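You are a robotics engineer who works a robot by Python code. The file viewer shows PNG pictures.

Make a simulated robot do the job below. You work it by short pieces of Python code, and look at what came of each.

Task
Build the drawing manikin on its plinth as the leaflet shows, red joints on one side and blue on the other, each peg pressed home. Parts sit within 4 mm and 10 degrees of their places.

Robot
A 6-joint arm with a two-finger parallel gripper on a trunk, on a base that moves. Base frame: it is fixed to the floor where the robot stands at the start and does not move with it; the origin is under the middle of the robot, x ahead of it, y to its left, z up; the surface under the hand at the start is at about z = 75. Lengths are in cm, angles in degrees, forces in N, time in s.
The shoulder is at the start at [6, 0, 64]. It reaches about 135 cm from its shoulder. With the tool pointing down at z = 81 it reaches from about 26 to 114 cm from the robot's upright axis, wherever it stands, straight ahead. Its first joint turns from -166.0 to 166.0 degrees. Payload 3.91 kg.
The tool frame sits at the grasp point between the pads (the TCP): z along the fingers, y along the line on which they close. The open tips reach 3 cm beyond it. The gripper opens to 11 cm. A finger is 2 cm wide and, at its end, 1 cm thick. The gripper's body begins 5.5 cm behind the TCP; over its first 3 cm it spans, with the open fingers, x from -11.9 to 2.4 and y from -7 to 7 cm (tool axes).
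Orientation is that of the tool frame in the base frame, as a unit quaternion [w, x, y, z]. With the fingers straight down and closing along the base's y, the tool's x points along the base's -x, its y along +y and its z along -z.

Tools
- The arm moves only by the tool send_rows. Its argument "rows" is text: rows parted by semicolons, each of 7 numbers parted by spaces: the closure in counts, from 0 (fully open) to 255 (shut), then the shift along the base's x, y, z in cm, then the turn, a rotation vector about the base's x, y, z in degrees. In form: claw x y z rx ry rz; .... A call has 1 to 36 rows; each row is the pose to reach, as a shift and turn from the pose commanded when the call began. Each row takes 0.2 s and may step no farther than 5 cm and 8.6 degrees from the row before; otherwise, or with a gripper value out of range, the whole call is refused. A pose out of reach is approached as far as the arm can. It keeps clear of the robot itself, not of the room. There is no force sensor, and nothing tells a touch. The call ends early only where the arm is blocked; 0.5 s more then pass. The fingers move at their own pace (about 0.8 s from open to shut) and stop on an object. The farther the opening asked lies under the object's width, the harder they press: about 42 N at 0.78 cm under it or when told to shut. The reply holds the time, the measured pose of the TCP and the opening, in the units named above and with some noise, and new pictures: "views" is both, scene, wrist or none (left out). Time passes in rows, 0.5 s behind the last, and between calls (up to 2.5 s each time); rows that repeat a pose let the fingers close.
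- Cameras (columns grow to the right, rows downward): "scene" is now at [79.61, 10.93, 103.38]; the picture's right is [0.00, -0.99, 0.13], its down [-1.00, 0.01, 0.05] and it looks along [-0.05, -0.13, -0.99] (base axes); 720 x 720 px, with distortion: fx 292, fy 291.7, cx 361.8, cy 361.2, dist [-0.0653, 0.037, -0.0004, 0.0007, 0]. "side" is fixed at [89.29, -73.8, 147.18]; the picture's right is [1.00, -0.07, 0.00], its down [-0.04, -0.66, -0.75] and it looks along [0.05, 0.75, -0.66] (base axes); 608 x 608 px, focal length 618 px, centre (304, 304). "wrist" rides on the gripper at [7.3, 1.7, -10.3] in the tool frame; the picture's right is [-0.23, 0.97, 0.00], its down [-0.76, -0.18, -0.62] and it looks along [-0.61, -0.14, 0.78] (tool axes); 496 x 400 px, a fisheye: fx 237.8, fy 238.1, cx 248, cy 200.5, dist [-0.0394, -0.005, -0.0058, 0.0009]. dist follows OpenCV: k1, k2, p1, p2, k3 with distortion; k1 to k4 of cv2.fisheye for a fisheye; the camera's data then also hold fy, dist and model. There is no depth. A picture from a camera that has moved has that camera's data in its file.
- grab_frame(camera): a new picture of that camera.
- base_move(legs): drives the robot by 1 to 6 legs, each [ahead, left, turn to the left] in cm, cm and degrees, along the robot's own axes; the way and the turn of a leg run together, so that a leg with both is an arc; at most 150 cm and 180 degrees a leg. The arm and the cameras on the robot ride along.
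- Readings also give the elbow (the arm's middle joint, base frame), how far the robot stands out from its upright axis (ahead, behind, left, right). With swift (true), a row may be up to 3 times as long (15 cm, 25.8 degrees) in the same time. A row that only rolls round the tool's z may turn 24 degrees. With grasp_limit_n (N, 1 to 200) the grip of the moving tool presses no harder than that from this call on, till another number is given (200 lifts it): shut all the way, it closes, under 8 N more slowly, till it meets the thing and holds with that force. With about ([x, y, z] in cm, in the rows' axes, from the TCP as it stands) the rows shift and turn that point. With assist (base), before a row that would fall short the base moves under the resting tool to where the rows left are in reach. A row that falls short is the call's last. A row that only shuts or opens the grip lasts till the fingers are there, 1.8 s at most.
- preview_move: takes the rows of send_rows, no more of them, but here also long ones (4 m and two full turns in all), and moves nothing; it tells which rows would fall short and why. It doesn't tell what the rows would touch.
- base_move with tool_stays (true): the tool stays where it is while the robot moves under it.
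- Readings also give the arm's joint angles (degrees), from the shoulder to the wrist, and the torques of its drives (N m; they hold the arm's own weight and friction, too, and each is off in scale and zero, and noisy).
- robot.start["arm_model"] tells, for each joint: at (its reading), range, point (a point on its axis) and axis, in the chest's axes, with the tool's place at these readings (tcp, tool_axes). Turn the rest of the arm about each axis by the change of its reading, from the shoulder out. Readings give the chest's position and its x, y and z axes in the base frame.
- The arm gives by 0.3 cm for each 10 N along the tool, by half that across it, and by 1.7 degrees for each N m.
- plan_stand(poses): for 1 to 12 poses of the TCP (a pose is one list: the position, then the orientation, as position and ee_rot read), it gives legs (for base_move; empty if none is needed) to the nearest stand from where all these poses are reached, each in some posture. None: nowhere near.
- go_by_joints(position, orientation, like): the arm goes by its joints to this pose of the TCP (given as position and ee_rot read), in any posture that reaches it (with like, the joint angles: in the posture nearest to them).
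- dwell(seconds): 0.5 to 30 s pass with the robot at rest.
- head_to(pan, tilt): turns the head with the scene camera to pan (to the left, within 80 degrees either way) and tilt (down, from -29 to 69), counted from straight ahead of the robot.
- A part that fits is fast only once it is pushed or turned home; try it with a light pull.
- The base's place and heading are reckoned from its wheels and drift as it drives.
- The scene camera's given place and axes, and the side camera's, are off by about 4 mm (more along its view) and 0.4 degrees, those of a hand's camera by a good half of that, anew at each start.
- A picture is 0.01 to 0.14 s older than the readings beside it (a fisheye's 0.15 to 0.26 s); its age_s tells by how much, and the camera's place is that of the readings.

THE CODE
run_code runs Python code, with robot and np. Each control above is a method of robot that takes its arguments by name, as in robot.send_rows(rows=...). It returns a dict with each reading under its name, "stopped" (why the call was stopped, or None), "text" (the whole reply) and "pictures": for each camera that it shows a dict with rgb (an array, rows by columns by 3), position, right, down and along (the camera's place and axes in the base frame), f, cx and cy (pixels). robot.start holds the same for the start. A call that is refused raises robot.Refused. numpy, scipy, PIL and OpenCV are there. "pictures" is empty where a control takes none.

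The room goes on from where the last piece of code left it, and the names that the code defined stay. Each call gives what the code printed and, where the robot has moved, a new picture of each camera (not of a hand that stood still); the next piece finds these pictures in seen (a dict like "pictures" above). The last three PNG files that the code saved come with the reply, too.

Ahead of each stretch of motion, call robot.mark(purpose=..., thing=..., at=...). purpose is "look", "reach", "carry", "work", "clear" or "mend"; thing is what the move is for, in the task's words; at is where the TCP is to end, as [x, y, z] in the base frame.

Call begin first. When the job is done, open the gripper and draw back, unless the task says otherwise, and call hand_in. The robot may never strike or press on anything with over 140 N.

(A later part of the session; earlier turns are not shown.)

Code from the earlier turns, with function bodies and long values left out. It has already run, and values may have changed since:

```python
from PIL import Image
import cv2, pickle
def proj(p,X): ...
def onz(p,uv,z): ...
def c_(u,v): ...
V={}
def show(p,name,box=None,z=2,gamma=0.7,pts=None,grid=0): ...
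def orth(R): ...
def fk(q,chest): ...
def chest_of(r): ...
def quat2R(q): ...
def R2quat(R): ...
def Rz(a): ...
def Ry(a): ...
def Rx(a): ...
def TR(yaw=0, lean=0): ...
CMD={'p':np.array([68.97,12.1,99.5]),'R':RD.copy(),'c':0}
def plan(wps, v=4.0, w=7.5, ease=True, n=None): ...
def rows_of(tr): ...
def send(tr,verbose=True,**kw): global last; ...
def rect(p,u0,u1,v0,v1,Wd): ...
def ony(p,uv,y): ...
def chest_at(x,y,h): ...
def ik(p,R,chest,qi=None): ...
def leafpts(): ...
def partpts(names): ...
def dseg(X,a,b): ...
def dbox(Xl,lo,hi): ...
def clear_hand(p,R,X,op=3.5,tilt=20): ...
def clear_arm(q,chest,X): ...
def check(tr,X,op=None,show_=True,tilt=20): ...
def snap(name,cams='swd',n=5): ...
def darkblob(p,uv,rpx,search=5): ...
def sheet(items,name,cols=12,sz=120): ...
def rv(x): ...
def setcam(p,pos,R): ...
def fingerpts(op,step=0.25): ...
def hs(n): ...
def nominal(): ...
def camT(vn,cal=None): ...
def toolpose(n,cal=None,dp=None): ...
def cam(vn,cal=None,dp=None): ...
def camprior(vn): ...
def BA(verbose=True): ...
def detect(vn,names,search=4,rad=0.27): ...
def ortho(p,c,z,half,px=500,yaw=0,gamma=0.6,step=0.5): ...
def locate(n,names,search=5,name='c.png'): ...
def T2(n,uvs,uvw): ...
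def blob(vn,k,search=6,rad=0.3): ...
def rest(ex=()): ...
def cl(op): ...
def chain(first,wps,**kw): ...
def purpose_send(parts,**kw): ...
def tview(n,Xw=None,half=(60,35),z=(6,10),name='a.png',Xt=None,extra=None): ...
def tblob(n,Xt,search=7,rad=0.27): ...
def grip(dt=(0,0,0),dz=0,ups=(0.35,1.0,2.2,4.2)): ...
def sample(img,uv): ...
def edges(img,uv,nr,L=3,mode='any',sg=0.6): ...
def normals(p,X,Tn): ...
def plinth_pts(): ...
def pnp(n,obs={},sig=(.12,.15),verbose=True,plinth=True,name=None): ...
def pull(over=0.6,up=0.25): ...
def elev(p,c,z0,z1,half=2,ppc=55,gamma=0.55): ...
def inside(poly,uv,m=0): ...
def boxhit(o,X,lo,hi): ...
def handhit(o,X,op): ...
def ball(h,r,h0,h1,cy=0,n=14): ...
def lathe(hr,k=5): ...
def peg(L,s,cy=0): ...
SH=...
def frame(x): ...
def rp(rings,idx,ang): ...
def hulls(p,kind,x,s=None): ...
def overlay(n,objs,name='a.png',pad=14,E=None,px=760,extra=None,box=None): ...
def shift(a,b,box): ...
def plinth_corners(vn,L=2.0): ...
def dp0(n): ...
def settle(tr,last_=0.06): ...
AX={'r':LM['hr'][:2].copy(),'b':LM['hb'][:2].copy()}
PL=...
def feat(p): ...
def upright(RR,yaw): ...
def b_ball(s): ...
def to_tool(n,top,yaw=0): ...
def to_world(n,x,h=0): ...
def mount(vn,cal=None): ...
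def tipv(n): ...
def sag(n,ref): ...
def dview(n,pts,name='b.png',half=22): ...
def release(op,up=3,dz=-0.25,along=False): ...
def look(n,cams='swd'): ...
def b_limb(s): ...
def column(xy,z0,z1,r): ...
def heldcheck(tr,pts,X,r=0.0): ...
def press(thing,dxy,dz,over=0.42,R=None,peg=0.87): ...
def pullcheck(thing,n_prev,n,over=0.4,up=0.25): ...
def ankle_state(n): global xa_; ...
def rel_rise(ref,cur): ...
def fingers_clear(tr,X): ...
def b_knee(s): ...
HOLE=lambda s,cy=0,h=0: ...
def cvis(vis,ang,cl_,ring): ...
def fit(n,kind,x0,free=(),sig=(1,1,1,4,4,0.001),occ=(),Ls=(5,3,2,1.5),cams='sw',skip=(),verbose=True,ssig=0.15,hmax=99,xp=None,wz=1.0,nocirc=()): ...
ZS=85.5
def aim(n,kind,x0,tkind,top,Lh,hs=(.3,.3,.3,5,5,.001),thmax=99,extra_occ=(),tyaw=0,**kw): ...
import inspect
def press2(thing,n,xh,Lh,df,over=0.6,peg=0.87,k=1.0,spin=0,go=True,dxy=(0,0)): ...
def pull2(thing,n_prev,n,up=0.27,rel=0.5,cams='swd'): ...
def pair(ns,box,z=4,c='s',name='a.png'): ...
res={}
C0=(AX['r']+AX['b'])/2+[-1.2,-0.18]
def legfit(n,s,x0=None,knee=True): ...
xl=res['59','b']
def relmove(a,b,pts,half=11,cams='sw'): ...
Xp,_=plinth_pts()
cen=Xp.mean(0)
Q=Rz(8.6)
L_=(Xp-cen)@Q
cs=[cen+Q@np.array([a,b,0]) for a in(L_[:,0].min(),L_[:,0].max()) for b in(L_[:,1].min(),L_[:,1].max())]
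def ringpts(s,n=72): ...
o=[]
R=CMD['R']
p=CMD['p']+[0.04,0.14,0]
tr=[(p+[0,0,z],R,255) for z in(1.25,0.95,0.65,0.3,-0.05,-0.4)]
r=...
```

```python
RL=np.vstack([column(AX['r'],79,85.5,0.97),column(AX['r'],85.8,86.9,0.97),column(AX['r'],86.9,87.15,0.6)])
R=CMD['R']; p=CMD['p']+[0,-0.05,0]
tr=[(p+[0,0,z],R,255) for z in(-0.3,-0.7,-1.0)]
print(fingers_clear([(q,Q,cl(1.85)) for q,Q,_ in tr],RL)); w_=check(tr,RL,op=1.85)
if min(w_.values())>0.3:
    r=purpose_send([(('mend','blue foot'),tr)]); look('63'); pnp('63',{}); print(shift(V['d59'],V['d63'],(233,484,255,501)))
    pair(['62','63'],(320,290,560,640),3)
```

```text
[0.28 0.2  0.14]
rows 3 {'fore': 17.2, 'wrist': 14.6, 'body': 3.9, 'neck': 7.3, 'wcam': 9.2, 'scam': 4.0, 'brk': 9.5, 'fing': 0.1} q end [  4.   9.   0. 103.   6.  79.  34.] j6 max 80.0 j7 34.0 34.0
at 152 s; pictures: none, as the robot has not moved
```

```python
r=purpose_send([(('mend','blue foot'),tr)]); look('63'); pnp('63',{}); print(shift(V['d59'],V['d63'],(233,484,255,501)))
pair(['62','63'],(320,290,560,640),3)
```

```text
t 152.4 pos [87.32, -30.07, 87.45] err [-0.003 -0.087  1.41 ] rot err [ 0.125 -0.488  0.296] open 1.8 tq [-0.62, -8.02, -0.33, -2.22, -0.66, -1.18, 0.38] stopped None
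pnp 63 vis-cmd [0.034 0.059 1.388] [ 0.13  -0.451  0.214] res [] edges {'s': 57, 'w': 49} 0.13
(array([-0.25, -1.17], dtype=float32), 0.954)
at 152 s; pictures: scene, wrist, side, a.png
```

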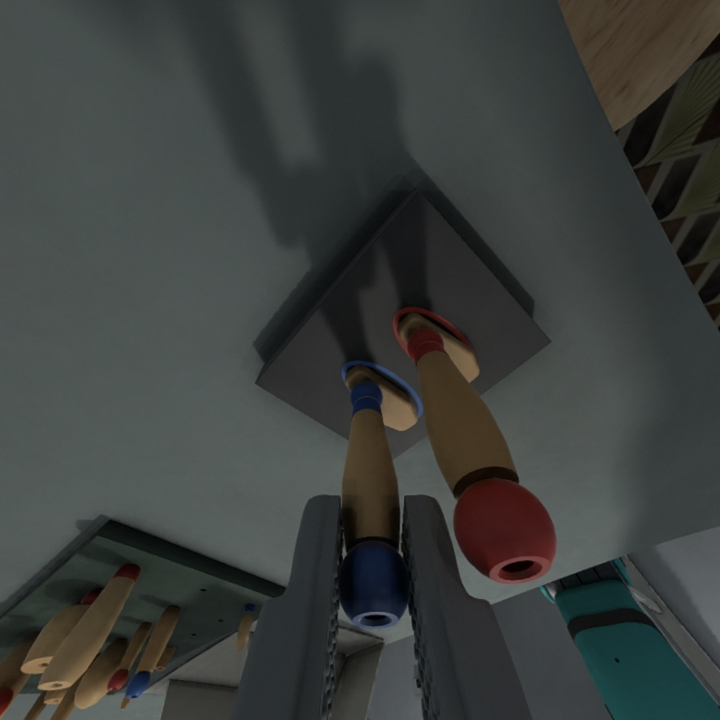

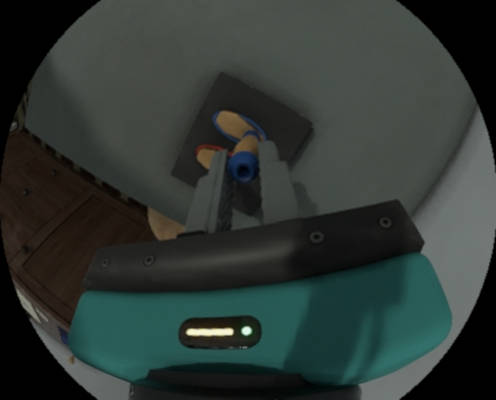

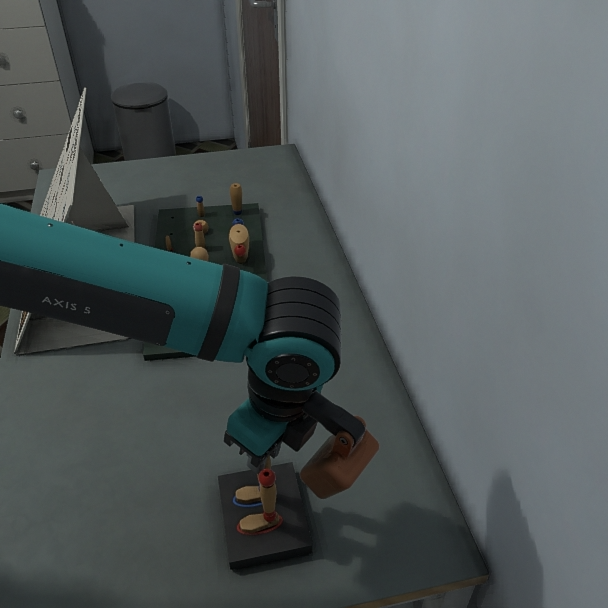

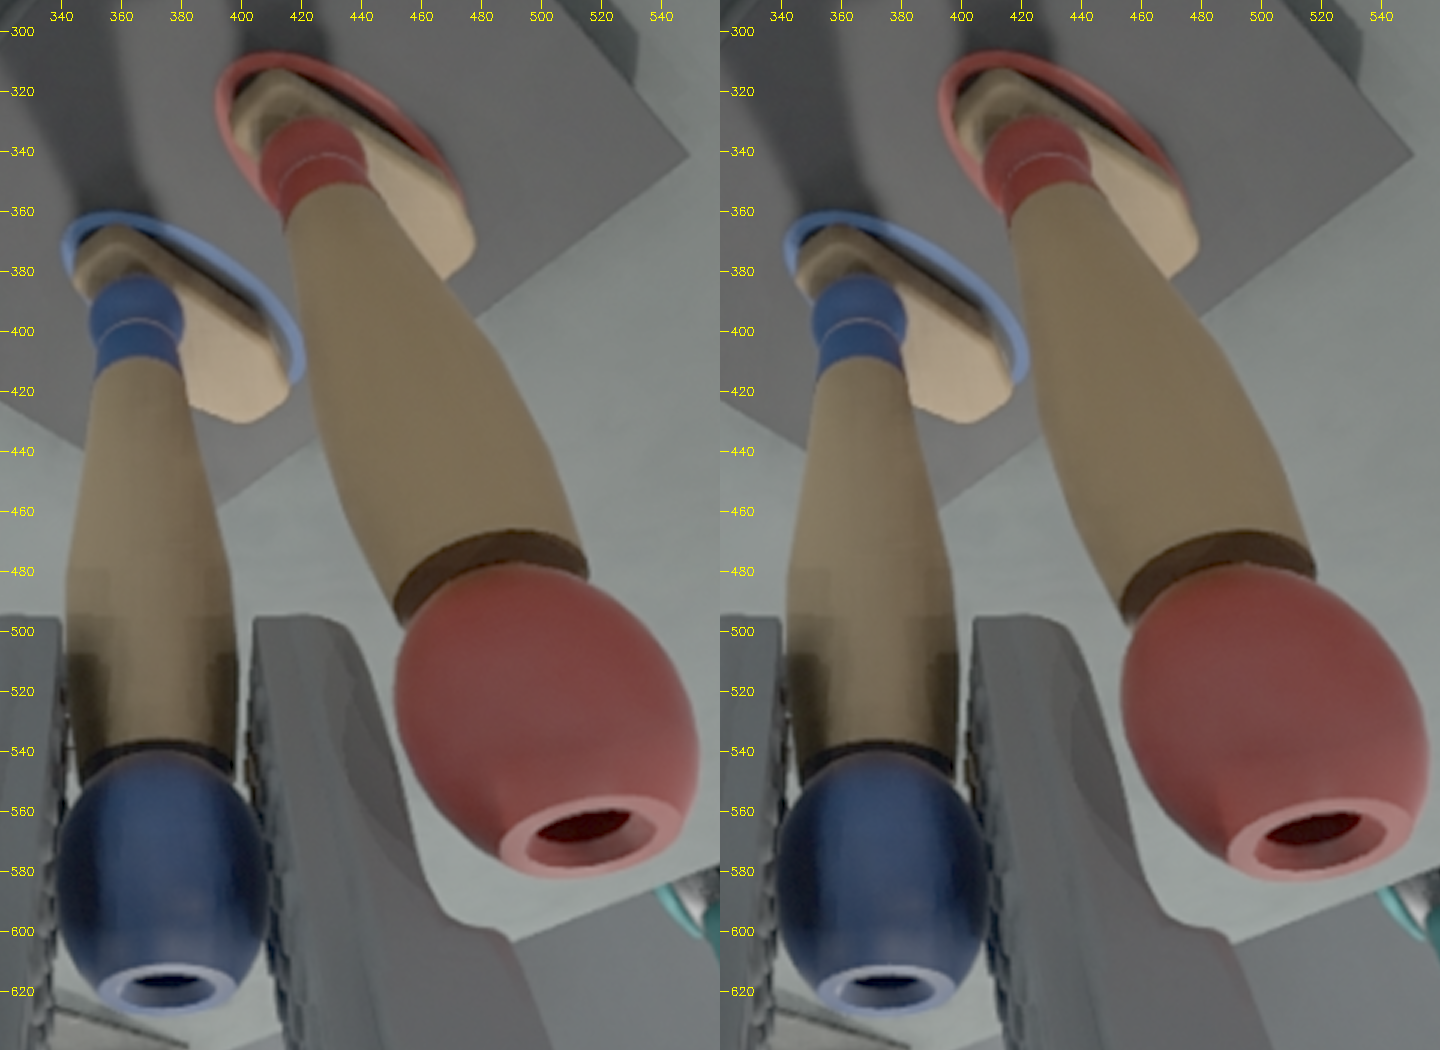

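```python
r=pull2('blue foot','63','64',up=0.18,rel=0.5); print(shift(V['d63'],V['d64'],(233,484,255,501)))
print([shift(V['s63'],V['s64'],b)[0] for b in[(352,384,380,410),(245,365,285,400),(455,480,560,585),(340,560,410,630)]])
```

```text
t 153.3 pos [87.33, -29.95, 87.7] err [0.009 0.076 0.07 ] rot err [ 0.006 -0.447  0.201] open 1.79 tq [-1.05, -31.07, -0.03, -19.66, 0.06, 0.2, 0.33] stopped None
rise by readings 0.25 by cameras 0.25 torque change [ -0.4 -23.    0.3 -17.4   0.7   1.4  -0. ]
(array([-0.51, -0.59], dtype=float32), 0.98)
[array([-0.19,  0.43], dtype=float32), array([-0.56, -1.83], dtype=float32), array([ -6.77, -11.03], dtype=float32), array([0.06, 0.34], dtype=float32)]
at 153 s; pictures: scene, wrist, side
```

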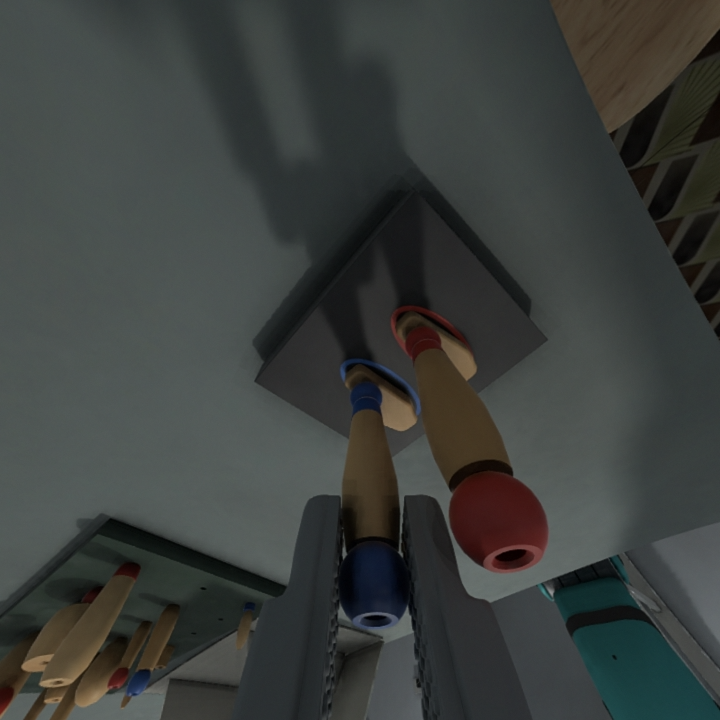

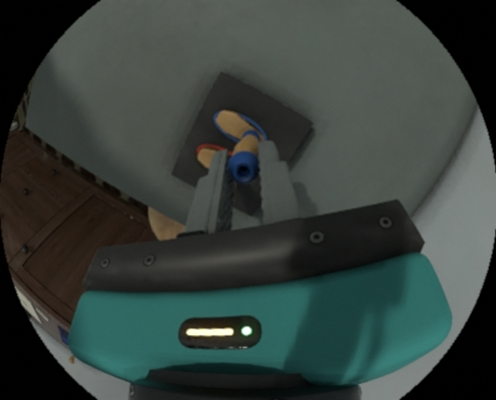

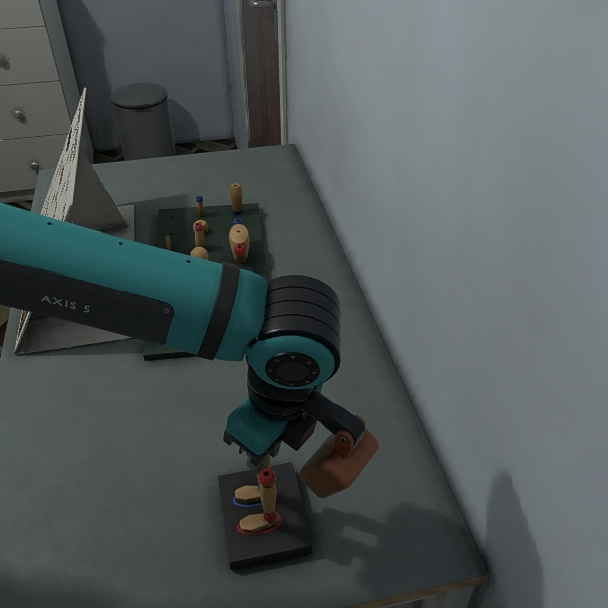

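```python
for n in ['47','48','49','50','51','52']:
    pnp(n,{},verbose=False); x0=to_tool(n,np.r_[AX['b'],ZS+(1.4 if n=='49' else 0)])
    x,_,E=fit(n,'shin',x0,sig=(.4,.4,.4,2,2,.001),Ls=(9,6,3,2,1.5),skip=(1,),verbose=False); res[n,'b']=x
    print(n,x.round(2),'top',to_world(n,x)[0].round(3),'low',to_world(n,x,8)[0].round(2),'tcp',toolpose(n)[0].round(2))
print(V['s50']['cmd'])
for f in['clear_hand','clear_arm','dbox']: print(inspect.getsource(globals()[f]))
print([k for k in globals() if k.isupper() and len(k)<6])
p=cam('d64'); print([onz(p,uv,74.98).round(1) for uv in[(297,145),(400,380),(487,577)]])
```

```text
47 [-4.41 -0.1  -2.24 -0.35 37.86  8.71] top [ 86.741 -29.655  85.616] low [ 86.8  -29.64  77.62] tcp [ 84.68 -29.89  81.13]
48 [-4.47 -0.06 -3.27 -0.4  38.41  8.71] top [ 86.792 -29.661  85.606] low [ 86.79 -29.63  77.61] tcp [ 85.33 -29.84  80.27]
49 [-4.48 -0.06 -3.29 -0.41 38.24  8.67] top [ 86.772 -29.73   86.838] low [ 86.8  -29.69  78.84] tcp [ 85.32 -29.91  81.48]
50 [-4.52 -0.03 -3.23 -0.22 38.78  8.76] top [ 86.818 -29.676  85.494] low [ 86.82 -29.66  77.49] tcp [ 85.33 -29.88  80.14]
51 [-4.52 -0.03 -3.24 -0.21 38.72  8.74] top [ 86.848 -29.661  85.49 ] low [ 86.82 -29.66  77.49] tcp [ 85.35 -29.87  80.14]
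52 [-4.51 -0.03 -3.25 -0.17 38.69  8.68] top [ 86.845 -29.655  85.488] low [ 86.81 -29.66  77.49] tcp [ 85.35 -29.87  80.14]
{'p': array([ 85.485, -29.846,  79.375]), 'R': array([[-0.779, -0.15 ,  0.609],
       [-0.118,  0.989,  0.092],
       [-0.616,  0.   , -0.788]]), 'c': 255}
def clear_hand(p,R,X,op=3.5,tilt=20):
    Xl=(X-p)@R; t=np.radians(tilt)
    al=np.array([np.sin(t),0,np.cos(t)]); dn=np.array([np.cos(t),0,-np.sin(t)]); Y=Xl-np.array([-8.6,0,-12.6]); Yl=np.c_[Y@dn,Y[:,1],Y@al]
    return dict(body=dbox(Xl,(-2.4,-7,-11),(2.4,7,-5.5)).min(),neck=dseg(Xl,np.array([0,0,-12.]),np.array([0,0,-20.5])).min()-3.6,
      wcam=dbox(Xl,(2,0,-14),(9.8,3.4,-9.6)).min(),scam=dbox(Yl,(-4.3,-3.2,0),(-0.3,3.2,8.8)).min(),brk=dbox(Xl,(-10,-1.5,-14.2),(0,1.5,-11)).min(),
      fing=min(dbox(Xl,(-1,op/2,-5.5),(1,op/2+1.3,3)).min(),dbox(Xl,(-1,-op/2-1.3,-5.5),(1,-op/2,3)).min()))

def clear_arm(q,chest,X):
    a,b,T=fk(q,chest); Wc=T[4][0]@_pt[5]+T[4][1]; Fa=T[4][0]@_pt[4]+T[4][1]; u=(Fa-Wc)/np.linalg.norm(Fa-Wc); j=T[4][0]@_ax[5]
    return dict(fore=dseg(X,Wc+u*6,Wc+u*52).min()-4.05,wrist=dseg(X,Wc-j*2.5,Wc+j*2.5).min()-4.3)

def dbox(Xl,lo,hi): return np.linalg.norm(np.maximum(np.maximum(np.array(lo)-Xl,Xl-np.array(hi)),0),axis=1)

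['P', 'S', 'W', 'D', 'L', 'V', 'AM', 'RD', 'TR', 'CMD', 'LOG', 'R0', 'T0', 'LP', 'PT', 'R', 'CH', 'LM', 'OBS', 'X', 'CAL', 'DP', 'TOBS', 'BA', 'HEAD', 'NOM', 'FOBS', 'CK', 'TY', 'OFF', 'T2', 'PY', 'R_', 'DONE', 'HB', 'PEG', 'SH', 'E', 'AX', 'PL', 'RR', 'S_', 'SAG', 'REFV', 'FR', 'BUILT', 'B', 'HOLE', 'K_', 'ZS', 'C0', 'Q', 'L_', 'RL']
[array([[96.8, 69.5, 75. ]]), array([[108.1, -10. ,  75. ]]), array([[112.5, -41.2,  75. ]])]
at 153 s; pictures: none, as the robot has not moved
```

```python
def sph(c,r,n=7): return np.array([(c[0]+r*np.cos(e)*np.cos(a),c[1]+r*np.cos(e)*np.sin(a),c[2]+r*np.sin(e)) for e in np.linspace(-1,1,n) for a in np.arange(16)*np.pi/8])
def legcloud(s,thigh=False):
    h=[0,.9,1.9,2.7,3.8,6.3]; rr=[.77,.915,.965,.925,.82,.6]
    o=[column(AX[s],z-0.1,z,np.interp(ZS-z,h,rr)) for z in np.arange(79.2,85.6,0.3)]+[sph(np.r_[AX[s],ZS+0.83],0.97),sph(np.r_[AX[s],78.5],0.765)]
    return np.vstack(o)
LEGS=np.vstack([legcloud('r'),legcloud('b')])
WALL=np.array([(108.1+(-10-y)*0.141,y,z) for y in np.arange(-60,20,2.) for z in np.arange(75,150,2.)])
TAB=np.array([(x,y,75.) for x in np.arange(88,110,1.) for y in np.arange(-42,-18,1.)])
Rf=TR(8.6,-30); ac=np.r_[AX['b'],78.55]; pg=ac-Rf@np.array([0.37,0,2.25]); print(pg,'lowest tip corner',(pg+Rf@[-1,0,3])[2])
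# set down with the toe turned back 5 degrees
kc=np.r_[AX['b'],86.3]; Q=Rz(4.5); p1=kc+Q@(CMD['p']-kc)+[0,0,-0.17]; R1=Q@CMD['R']; c=cl(2.7)
first=[(p1,R1,255),(p1,R1,c),(p1,R1,c),(p1+[0,0,1.0],R1,c),(p1+[0,0,2.9],R1,c)]
tr=settle(chain(first,[(p1+[1.0,0.2,4.2],TR(-28,-15),c,2.5),((93.0,-29.0,88.5),TR(3,-27),c,3),(pg-Rf[:,2]*4.2+[0.7,0.1,-0.6],Rf,cl(2.5),2.5),(pg-Rf[:,2]*0.25,Rf,cl(2.5),1.6)]))
for X in(LEGS,WALL,TAB,PL): check(tr,X)
print(fingers_clear(tr,LEGS)); print(fingers_clear(tr,legcloud('r')))
print(robot.preview_move(rows=rows_of(tr))['text'][:400])
```

```text
[ 88.236 -29.434  80.314] lowest tip corner 77.21548094716167
rows 18 {'fore': 11.1, 'wrist': 11.5, 'body': 1.3, 'neck': 4.3, 'wcam': 4.4, 'scam': 5.2, 'brk': 7.0, 'fing': 0.0} q end [ 1. 18.  0. 99. -5. 93. -8.] j6 max 99.0 j7 -8.0 31.0
rows 18 {'fore': 9.9, 'wrist': 3.7, 'body': 9.9, 'neck': 4.8, 'wcam': 12.9, 'scam': 1.3, 'brk': 2.3, 'fing': 14.1} q end [ 1. 18.  0. 99. -5. 93. -8.] j6 max 99.0 j7 -8.0 31.0
rows 18 {'fore': 22.0, 'wrist': 18.8, 'body': 9.1, 'neck': 12.3, 'wcam': 14.8, 'scam': 3.2, 'brk': 10.1, 'fing': 2.4} q end [ 1. 18.  0. 99. -5. 93. -8.] j6 max 99.0 j7 -8.0 31.0
rows 18 {'fore': 18.8, 'wrist': 18.2, 'body': 7.4, 'neck': 10.4, 'wcam': 11.7, 'scam': 6.2, 'brk': 12.7, 'fing': 0.7} q end [ 1. 18.  0. 99. -5. 93. -8.] j6 max 99.0 j7 -8.0 31.0
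[0.   0.27 0.27 0.37 0.69 1.27 1.63 1.74 1.99 2.53 2.92 2.96 2.09 1.36 0.79 0.48 0.33 0.31]
[0.71 0.27 0.27 0.48 0.98 1.27 1.63 1.96 2.23 2.53 2.92 2.96 2.09 1.51 1.05 0.52 0.33 0.31]
every row is in reach
at 153 s; pictures: scene, wrist, side
```

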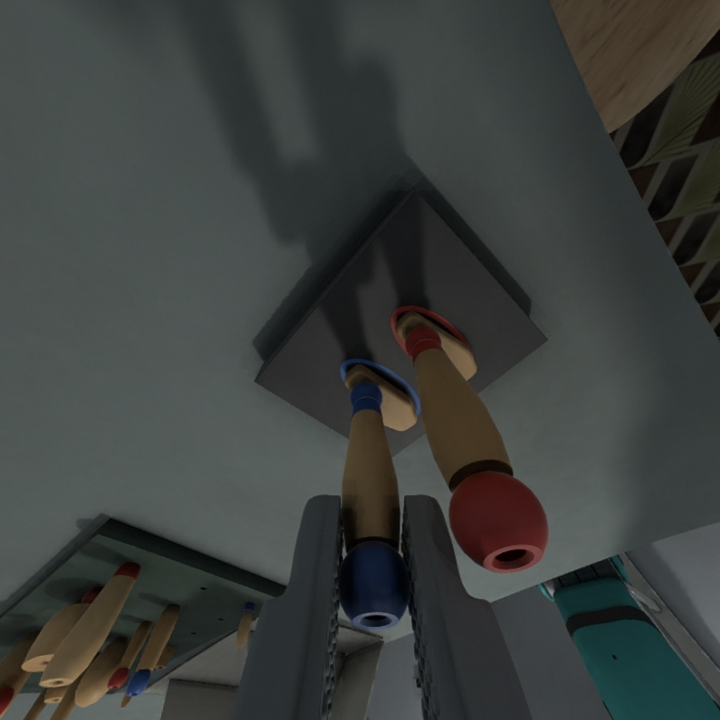

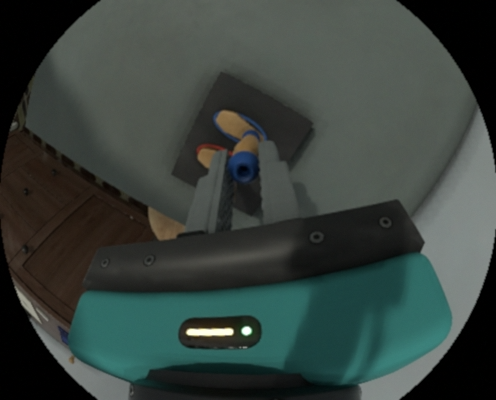

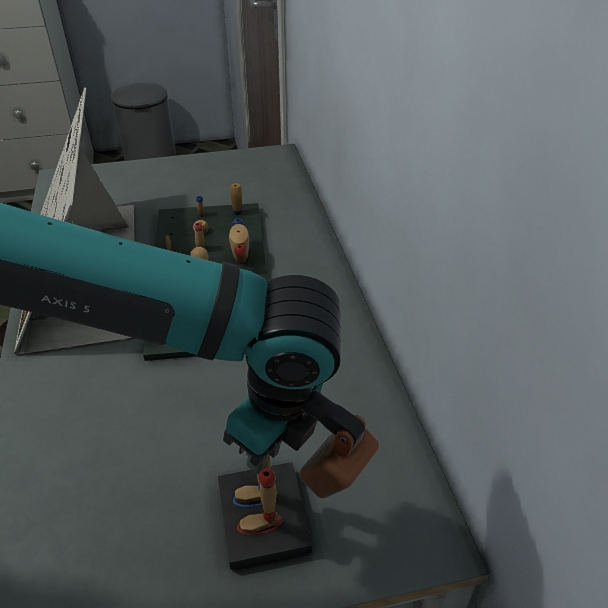

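```python
Q=Rz(4.0); p1=kc+Q@(CMD['p']-kc)+[0,0,-0.15]; R1=Q@CMD['R']; c=cl(2.45)
first=[(p1,R1,255),(p1,R1,c),(p1,R1,c),(p1+[0,0,1.0],R1,c),(p1+[0,0,2.9],R1,c)]
tr=settle(chain(first,[(p1+[0.9,0.2,4.0],TR(-24,-13),c,2.5),((90.9,-29.1,89.2),TR(2,-17),c,3),((90.8,-29.05,84.6),TR(8.6,-25),c,2.5),(pg-Rf[:,2]*2.2+[0.4,0.06,-0.35],Rf,cl(2.45),2.0),(pg-Rf[:,2]*0.25,Rf,cl(2.45),1.6)]))
for X in(LEGS,WALL,TAB,PL): check(tr,X)
print(fingers_clear(tr,LEGS)); print(fingers_clear(tr,legcloud('r')))
```

```text
rows 17 {'fore': 11.1, 'wrist': 11.5, 'body': 1.3, 'neck': 4.3, 'wcam': 4.4, 'scam': 5.2, 'brk': 7.0, 'fing': 0.0} q end [ 1. 18.  0. 99. -5. 93. -8.] j6 max 94.0 j7 -8.0 31.0
rows 17 {'fore': 12.0, 'wrist': 6.1, 'body': 12.8, 'neck': 7.1, 'wcam': 15.5, 'scam': 3.7, 'brk': 4.7, 'fing': 16.6} q end [ 1. 18.  0. 99. -5. 93. -8.] j6 max 94.0 j7 -8.0 31.0
rows 17 {'fore': 22.0, 'wrist': 18.8, 'body': 9.1, 'neck': 12.3, 'wcam': 14.8, 'scam': 3.2, 'brk': 10.1, 'fing': 2.4} q end [ 1. 18.  0. 99. -5. 93. -8.] j6 max 94.0 j7 -8.0 31.0
rows 17 {'fore': 18.8, 'wrist': 18.2, 'body': 7.4, 'neck': 10.4, 'wcam': 11.7, 'scam': 6.2, 'brk': 12.7, 'fing': 0.7} q end [ 1. 18.  0. 99. -5. 93. -8.] j6 max 94.0 j7 -8.0 31.0
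[0.   0.26 0.26 0.24 0.61 1.05 1.44 1.46 1.28 1.39 1.43 1.38 1.29 0.79 0.48 0.35 0.33]
[0.71 0.29 0.29 0.54 1.02 1.15 1.44 1.65 1.75 1.69 1.61 1.56 1.46 1.01 0.57 0.35 0.33]
at 153 s; pictures: none, as the robot has not moved
```

```python
r=purpose_send([(('mend','blue foot'),tr)]); look('65'); pnp('65',{})
for s in 'rb':
    x,_,E=fit('65','ankle',to_tool('65',np.r_[AX[s],79.1]),sig=(.3,.3,.3,.1,.1,.001),occ=[('shin',to_tool('65',np.r_[AX[s],ZS]))],Ls=(5,3,2,1.5),nocirc=(0,1,2)); res['65a',s]=x; print(s,to_world('65',x)[0],frame(x)[0]+frame(x)[1][:,2]*0.59)
show(V['s65'],'a.png',(270,420,560,660),4,0.55,grid=20)
```

```text
t 157.2 pos [88.21, -29.26, 80.52] err [-0.15   0.155 -0.01 ] rot err [ 0.331 -0.231  0.101] open 2.47 tq [-0.58, -40.69, -0.13, -18.84, -0.11, 0.52, 0.35] stopped None
pnp 65 vis-cmd [0.111 0.074 0.039] [ 0.242 -0.151  0.149] res [] edges {'s': 55, 'w': 60} 0.08
ankle 65 [  0.639  -3.8     2.126   0.235 -29.8     8.806] sd [0.02 0.01 0.02 0.1  0.1 ] {} sp0:86/0.39 wp0:17/0.73
r [ 87.455 -33.336  79.028] [ 0.346 -3.802  2.638]
ankle 65 [  0.606  -0.066   1.92    0.231 -29.795   8.806] sd [0.03 0.   0.02 0.1  0.11] {} sp0:72/0.17 wp0:5/0.59
b [ 87.017 -29.627  79.204] [ 0.313 -0.069  2.432]
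at 157 s; pictures: scene, wrist, side, a.png
```

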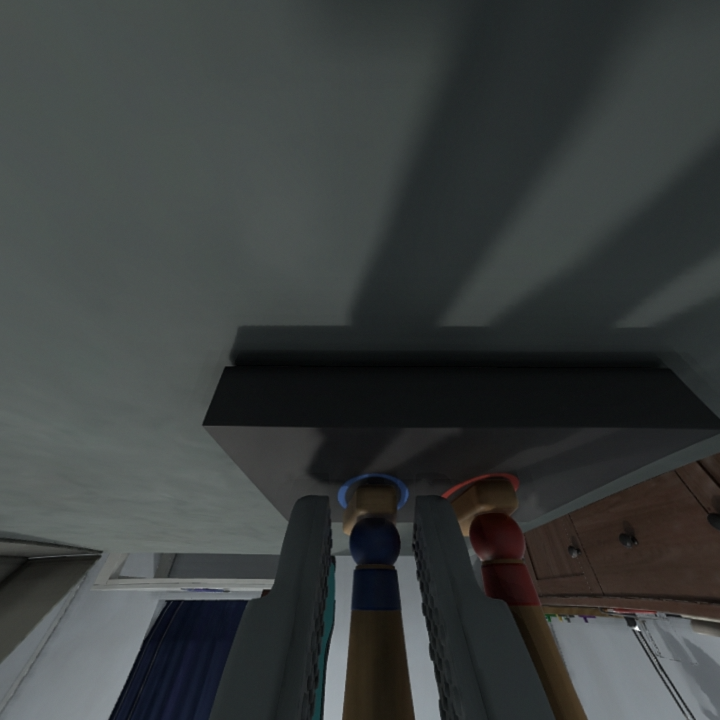

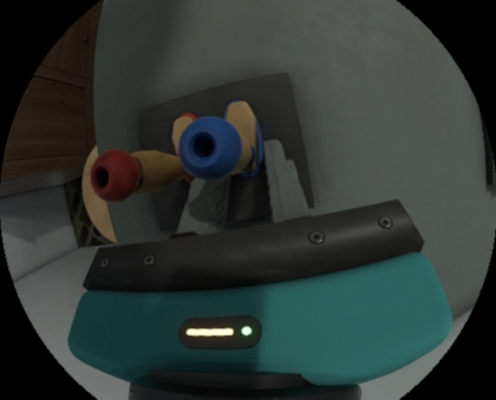

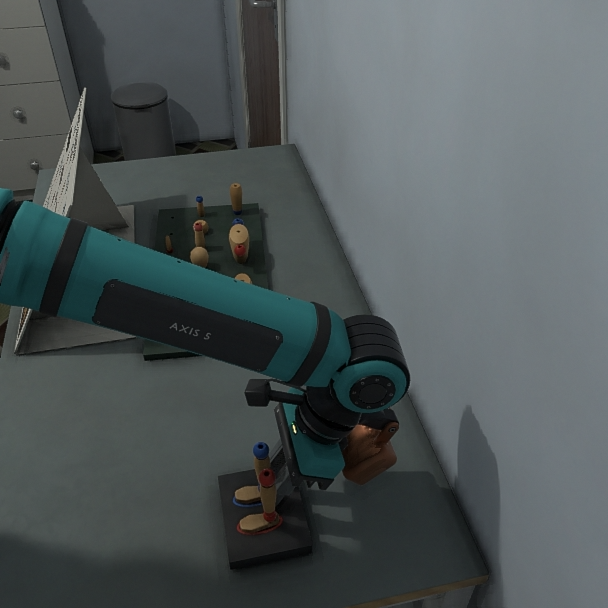

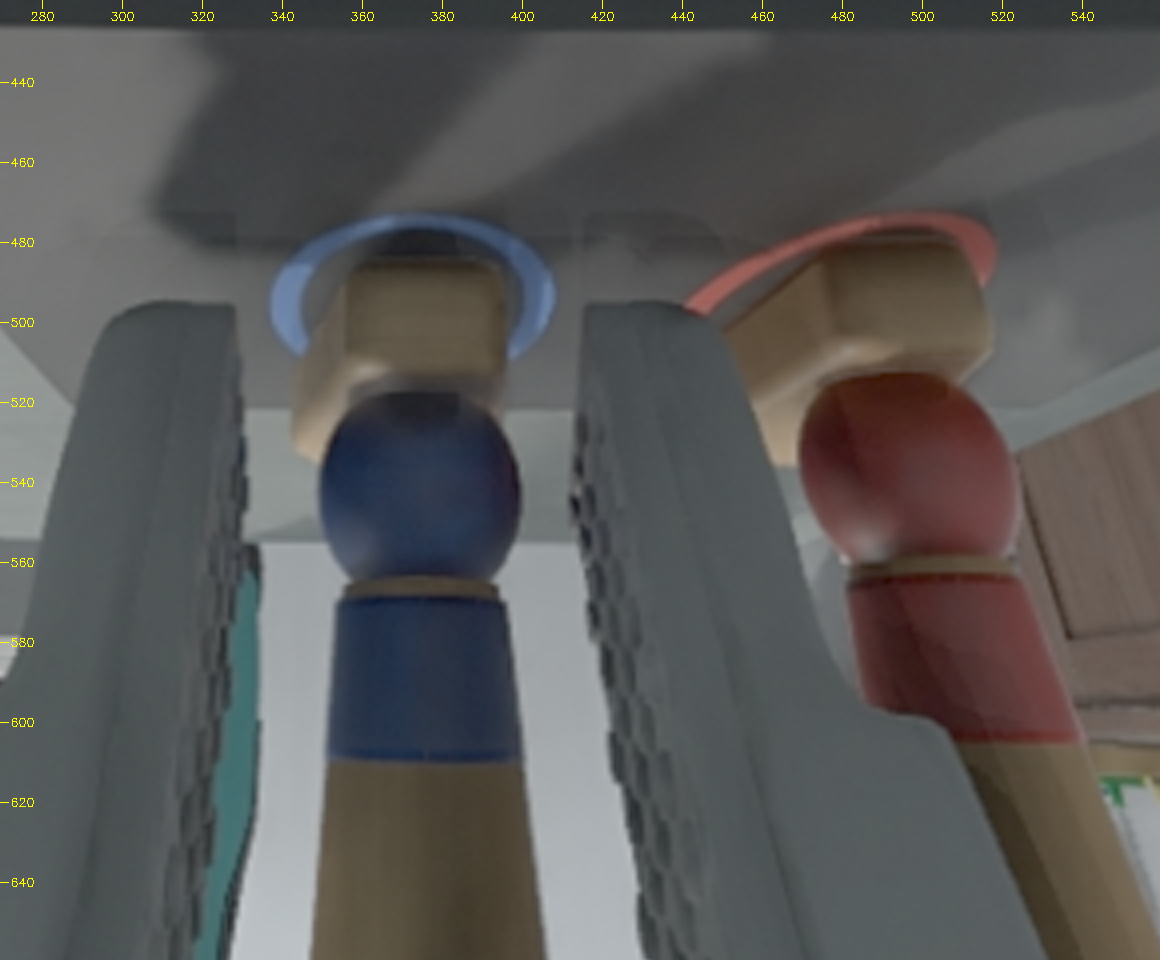

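```python
def bandz(n,s,uv):
    # height of the point on the leg's near side seen at pixel uv
    p=cam('s'+n); zs=np.arange(76.5,81,0.002); u=p['position'][:2]-AX[s]; u/=np.linalg.norm(u)
    def f(r): 
        X=np.c_[np.tile(AX[s]+u*r,(len(zs),1)),zs]; return zs[np.argmin(np.abs(proj(p,X)[:,1]-uv))]
    return f
def vedge(n,u,v,L=4):
    uv=np.array([[u+d,v] for d in(-4,-2,0,2,4)],float); off,m=edges(feat(V['s'+n]),uv,np.tile([0,1.],(5,1)),L,sg=0.7); return v+np.median(off)
print('band top: blue',bandz('65','b',vedge('65',375,610))(0.69),'red',bandz('65','r',vedge('65',521,605))(0.69))
print('band low: blue',bandz('65','b',vedge('65',375,569,2))(0.62),'red',bandz('65','r',vedge('65',504,563,2))(0.62))
print('sole: blue',bandz('65','b',vedge('65',375,484,3))(1.1),'red',bandz('65','r',vedge('65',495,479,3))(1.1))
for n in('57','59','62','63','64','65'): print(n,shift(V['d16'],V['d'+n],(233,484,255,501)))
o=[ortho(cam(v),C0,z,4,px=480,yaw=8.6) for v,z in[('d57',77.8),('d65',77.8),('w65',77.8)]]
Image.fromarray(np.hstack(o)).save('a.png')
```

```text
band top: blue 80.20199999999137 red 80.07199999999168
band low: blue 79.31199999999345 red 79.17199999999377
sole: blue 77.1859999999984 red 76.91799999999903
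57 (array([ 0.01, -0.23], dtype=float32), 0.989)
59 (array([ 0.24, -0.  ], dtype=float32), 0.977)
62 (array([ 0.12, -1.21], dtype=float32), 0.974)
63 (array([ 0.08, -1.14], dtype=float32), 0.972)
64 (array([-0.56, -1.68], dtype=float32), 0.951)
65 (array([-0.57, -0.9 ], dtype=float32), 0.979)
at 157 s; pictures: a.png
```

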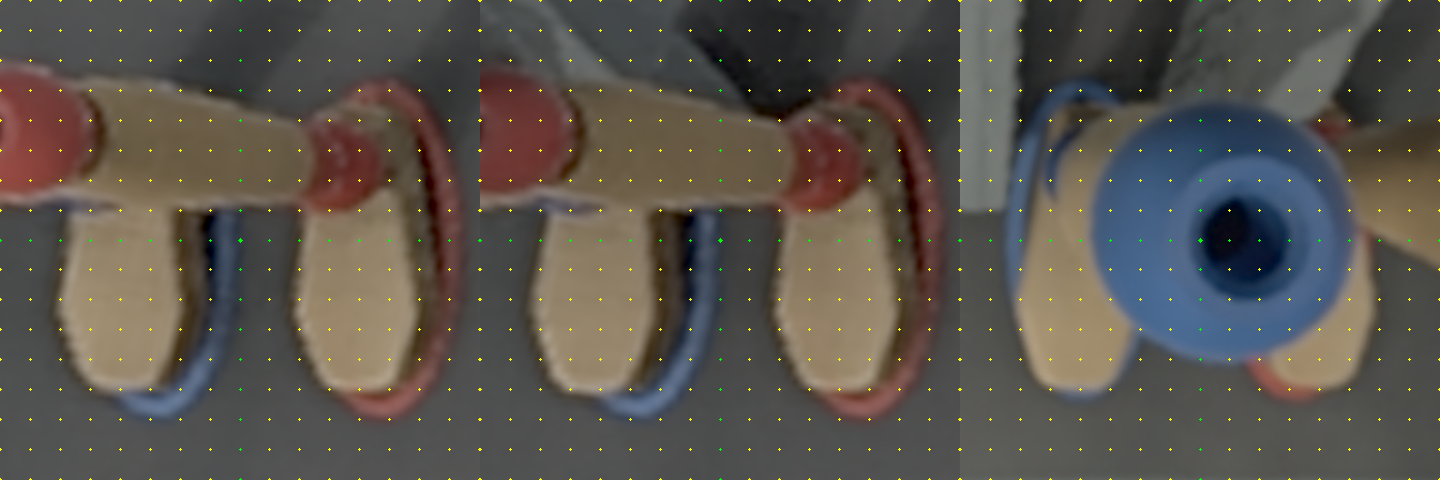

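```python
g,up=grip(dt=(0,-0.07,0.05),ups=(0.3,0.8,1.25,1.3))
r=purpose_send([(('mend','blue foot'),g+up)],grasp_limit_n=30); look('66'); pnp('66',{})
show(V['s66'],'a.png',(290,420,540,620),4.6,0.45,grid=20); show(V['d66'],'b.png',(215,440,320,570),7,0.55,grid=20)
```

```text
t 159.8 pos [88.43, -29.36, 81.77] err [ 0.084  0.128 -0.017] rot err [0.313 0.02  0.105] open 1.44 tq [-0.91, -39.42, -0.1, -19.51, -0.13, 0.71, 0.37] stopped None
pnp 66 vis-cmd [0.1   0.055 0.027] [0.172 0.018 0.182] res [] edges {'s': 62, 'w': 67} 0.14
at 160 s; pictures: scene, wrist, side, a.png, b.png
```

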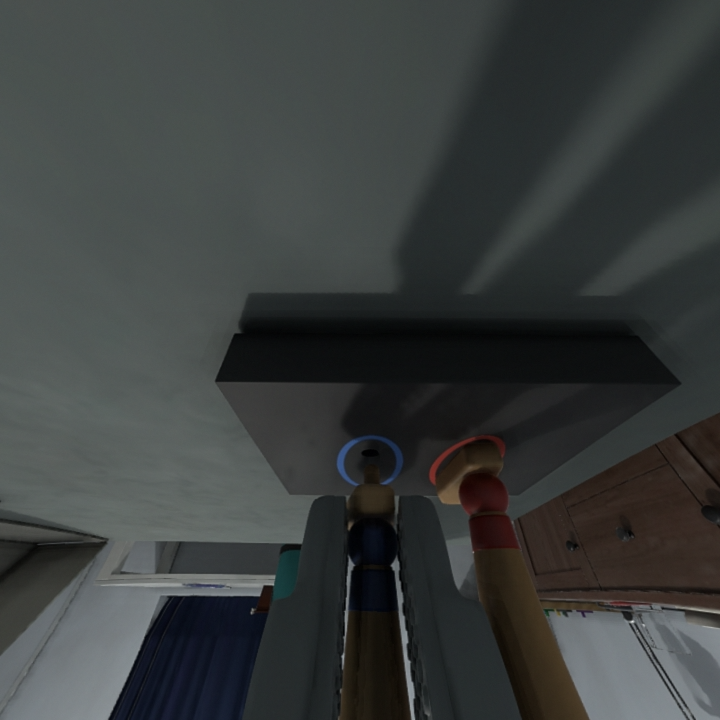

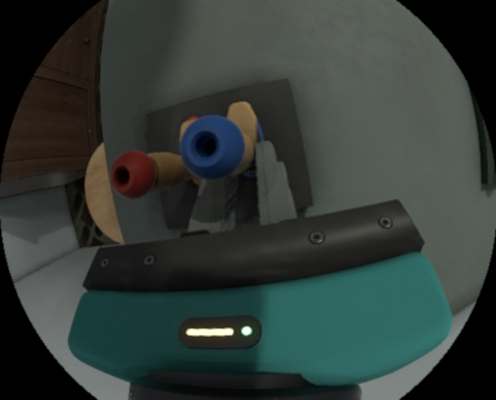

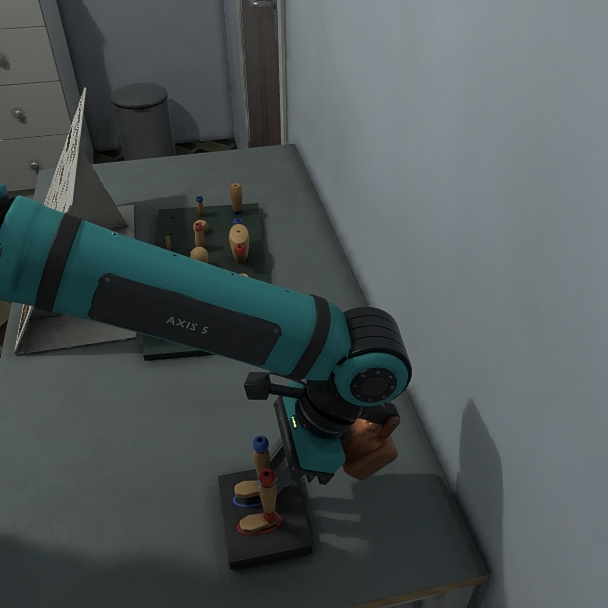

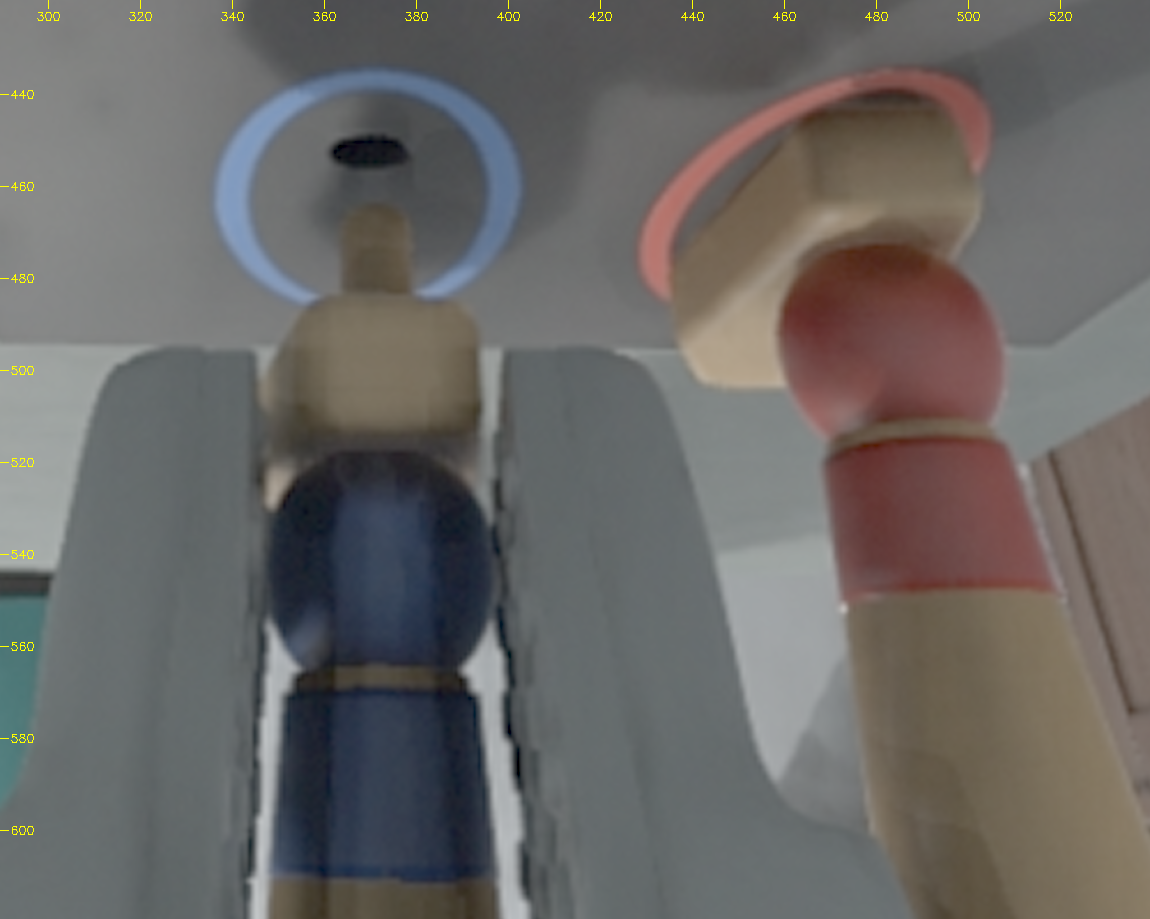

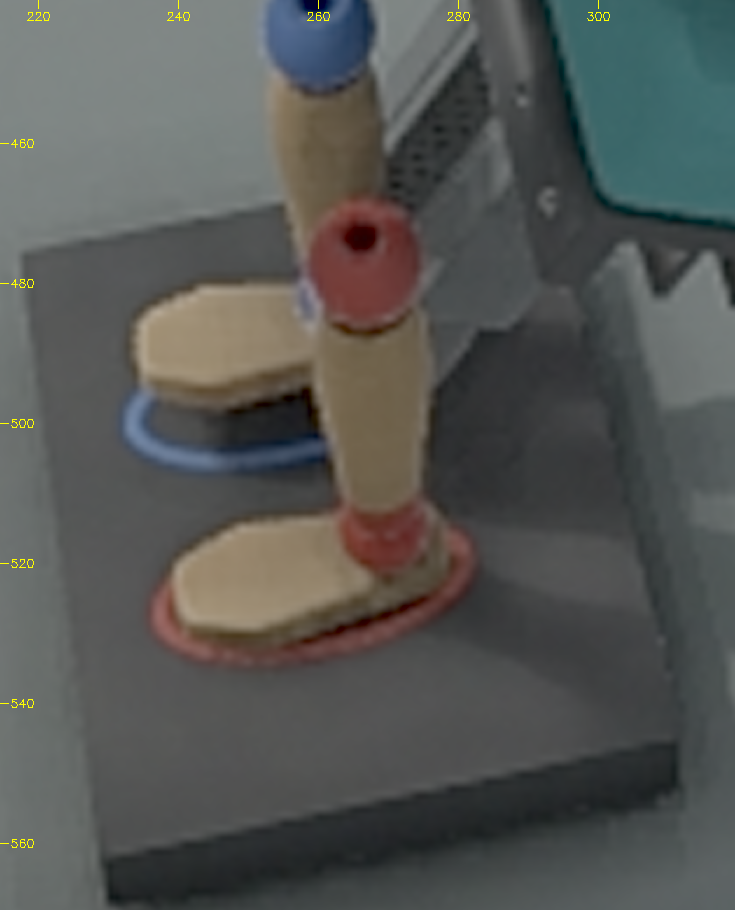

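```python
def b_leg(s):
    o=1.62; sh=lathe([(o,.772),(o+.9,.915),(o+1.88,.965),(o+2.7,.925),(o+3.8,.82),(o+6.3,.595)],4)
    return [ball(.81,.967,0,1.6),sh,ball(s['ha'],.765,s['ha']-0.55,s['ha']+0.5),peg(s['L'],s)],[((0,0,0,.398,.398),'all','w'),((0,0,o+5.4,.68,.68),'near','s')]
SH['leg']=(b_leg,dict(ha=8.6,L=10.17,pl=0.87))
x0=to_tool('66',np.r_[AX['b'],87.12+1.4]); xl6,sl,E=fit('66','leg',x0,free=('ha','L'),sig=(.4,.4,.4,3,3,.001),Ls=(6,4,2,1.5))
tip,Rw=to_world('66',xl6,sl['L']+0.87); print('tip',tip,'axis',Rw[:,2],'hole',onz(cam('s66'),(369.8,452.3),76.94),AX['b'])
overlay('66',[('leg',xl6,sl)],pad=10)
xr,_,E=fit('66','leg',to_tool('66',np.r_[AX['r'],87.12]),sig=(.4,.4,.4,3,3,.001),Ls=(6,4,2,1.5),skip=(3,)); print(to_world('66',xr)[0],to_world('66',xr,10.17)[0])
o=[ortho(cam(v),C0,z,4,px=560,yaw=8.6) for v,z in[('w66',79.2),('w66',77.8)]]
Image.fromarray(np.hstack(o)).save('b.png')
```

```text
leg 66 [  4.82    0.071  -4.908   0.476 -30.646   8.828] sd [0.   0.   0.   0.03 0.14] {'ha': 8.637, 'L': 10.129} sp1:111/0.30 sp2:73/0.39 sp3:44/0.15 sc1:13/0.34 wp0:61/0.22 wp1:12/0.71 wp2:5/0.44 wc0:36/0.43
tip [ 86.87  -29.68   77.475] axis [ 0.012 -0.003 -1.   ] hole [[ 86.777 -29.65   76.94 ]] [ 86.807 -29.65 ]
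leg 66 [  4.096  -3.77   -3.751  -0.469 -30.35    8.828] sd [0.01 0.01 0.   0.07 0.12] {} sp1:107/0.23 sp2:50/0.42 sc1:13/0.12 wp0:61/0.35 wp1:34/0.13 wp2:13/0.65 wc0:36/1.19
[ 87.372 -33.43   87.099] [ 87.418 -33.312  76.929]
at 160 s; pictures: a.png, b.png
```

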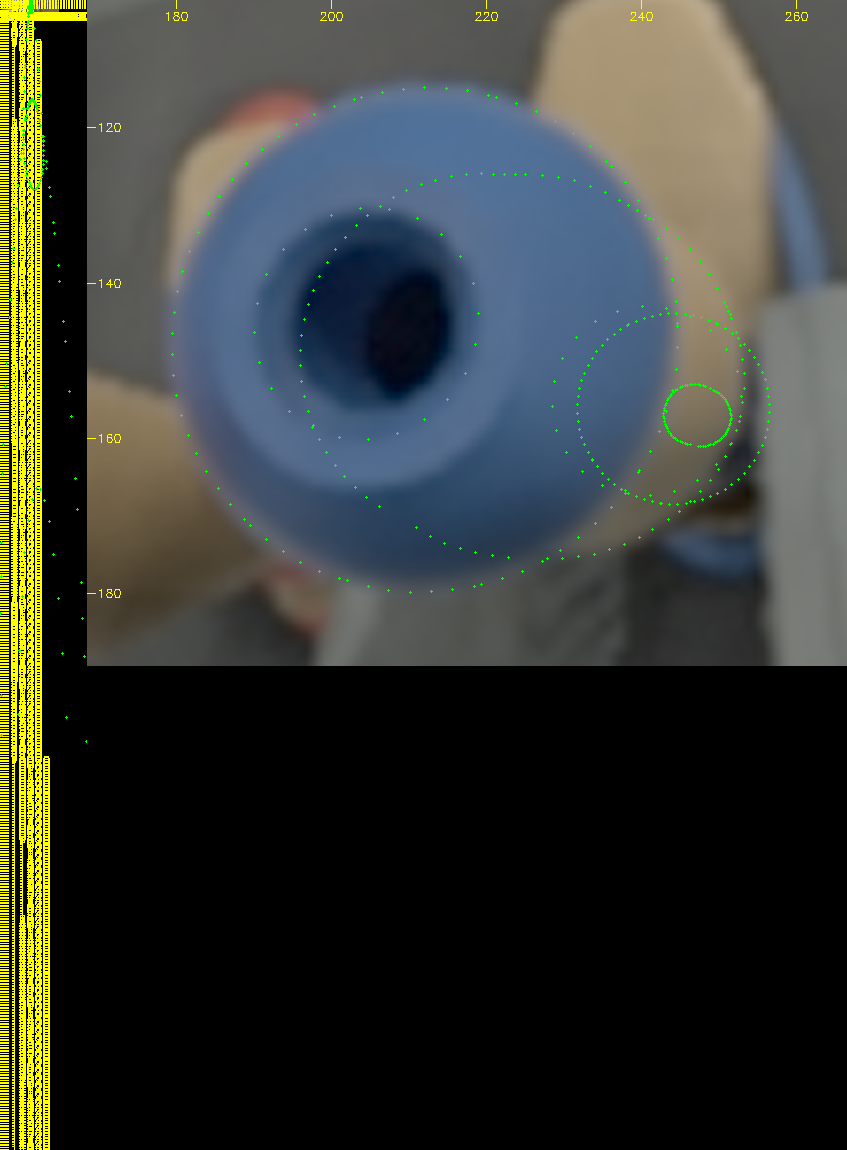

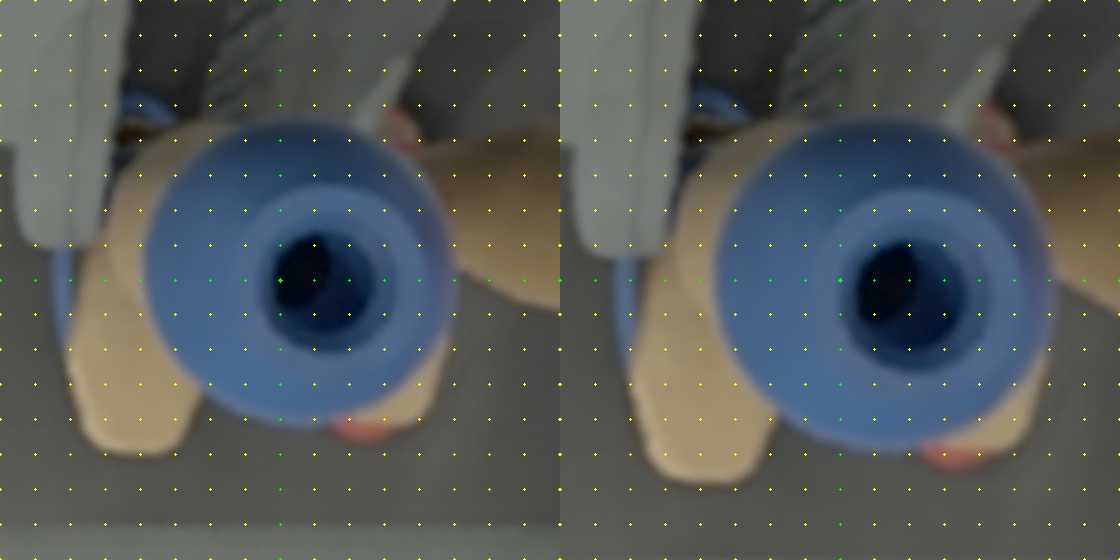

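```python
tr=press2('blue foot','66',xl6,sl['L']+0.87,np.array([0.07,-0.03,0.535]),over=0.95,k=0.6,spin=3,go=False)
print(fingers_clear([(q,Q,cl(1.45)) for q,Q,_ in tr],legcloud('r')))
r=purpose_send([(('mend','blue foot'),tr)]); look('67'); pnp('67',{})
def heights(n,guess=(610,605)):
    o=[]
    for s in 'br':
        p=cam('s'+n); u=p['position'][:2]-AX[s]; u/=np.linalg.norm(u); oo=[]
        for r_,z in((0.69,80.08),(0.62,79.18)):
            uv=proj(p,np.r_[AX[s]+u*r_,z])[0]; oo.append(round(bandz(n,s,vedge(n,uv[0],uv[1]+(2 if z>80 else 1),5 if z>80 else 3))(r_),3))
        o.append(oo)
    print(n,'blue',o[0],'red',o[1],'diff',np.subtract(*o).round(3))
heights('65'); heights('67'); show(V['s67'],'a.png',(290,430,560,650),4.4,0.45,grid=20)
```

```text
[0.68 0.7  0.72 0.74 0.77 0.82 0.87]
t 161.6 pos [88.48, -29.37, 80.21] err [0.188 0.013 0.806] rot err [ 0.209  0.253 -0.057] open 1.5 tq [0.11, -26.26, -0.07, -10.12, 0.01, -2.12, 0.41] stopped None
pnp 67 vis-cmd [0.161 0.03  0.746] [ 0.433  0.269 -0.071] res [] edges {'s': 58, 'w': 63} 0.12
65 blue [np.float64(80.202), np.float64(79.202)] red [np.float64(80.072), np.float64(79.176)] diff [0.13  0.026]
67 blue [np.float64(80.086), np.float64(79.184)] red [np.float64(80.048), np.float64(79.162)] diff [0.038 0.022]
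at 162 s; pictures: scene, wrist, side, a.png
```

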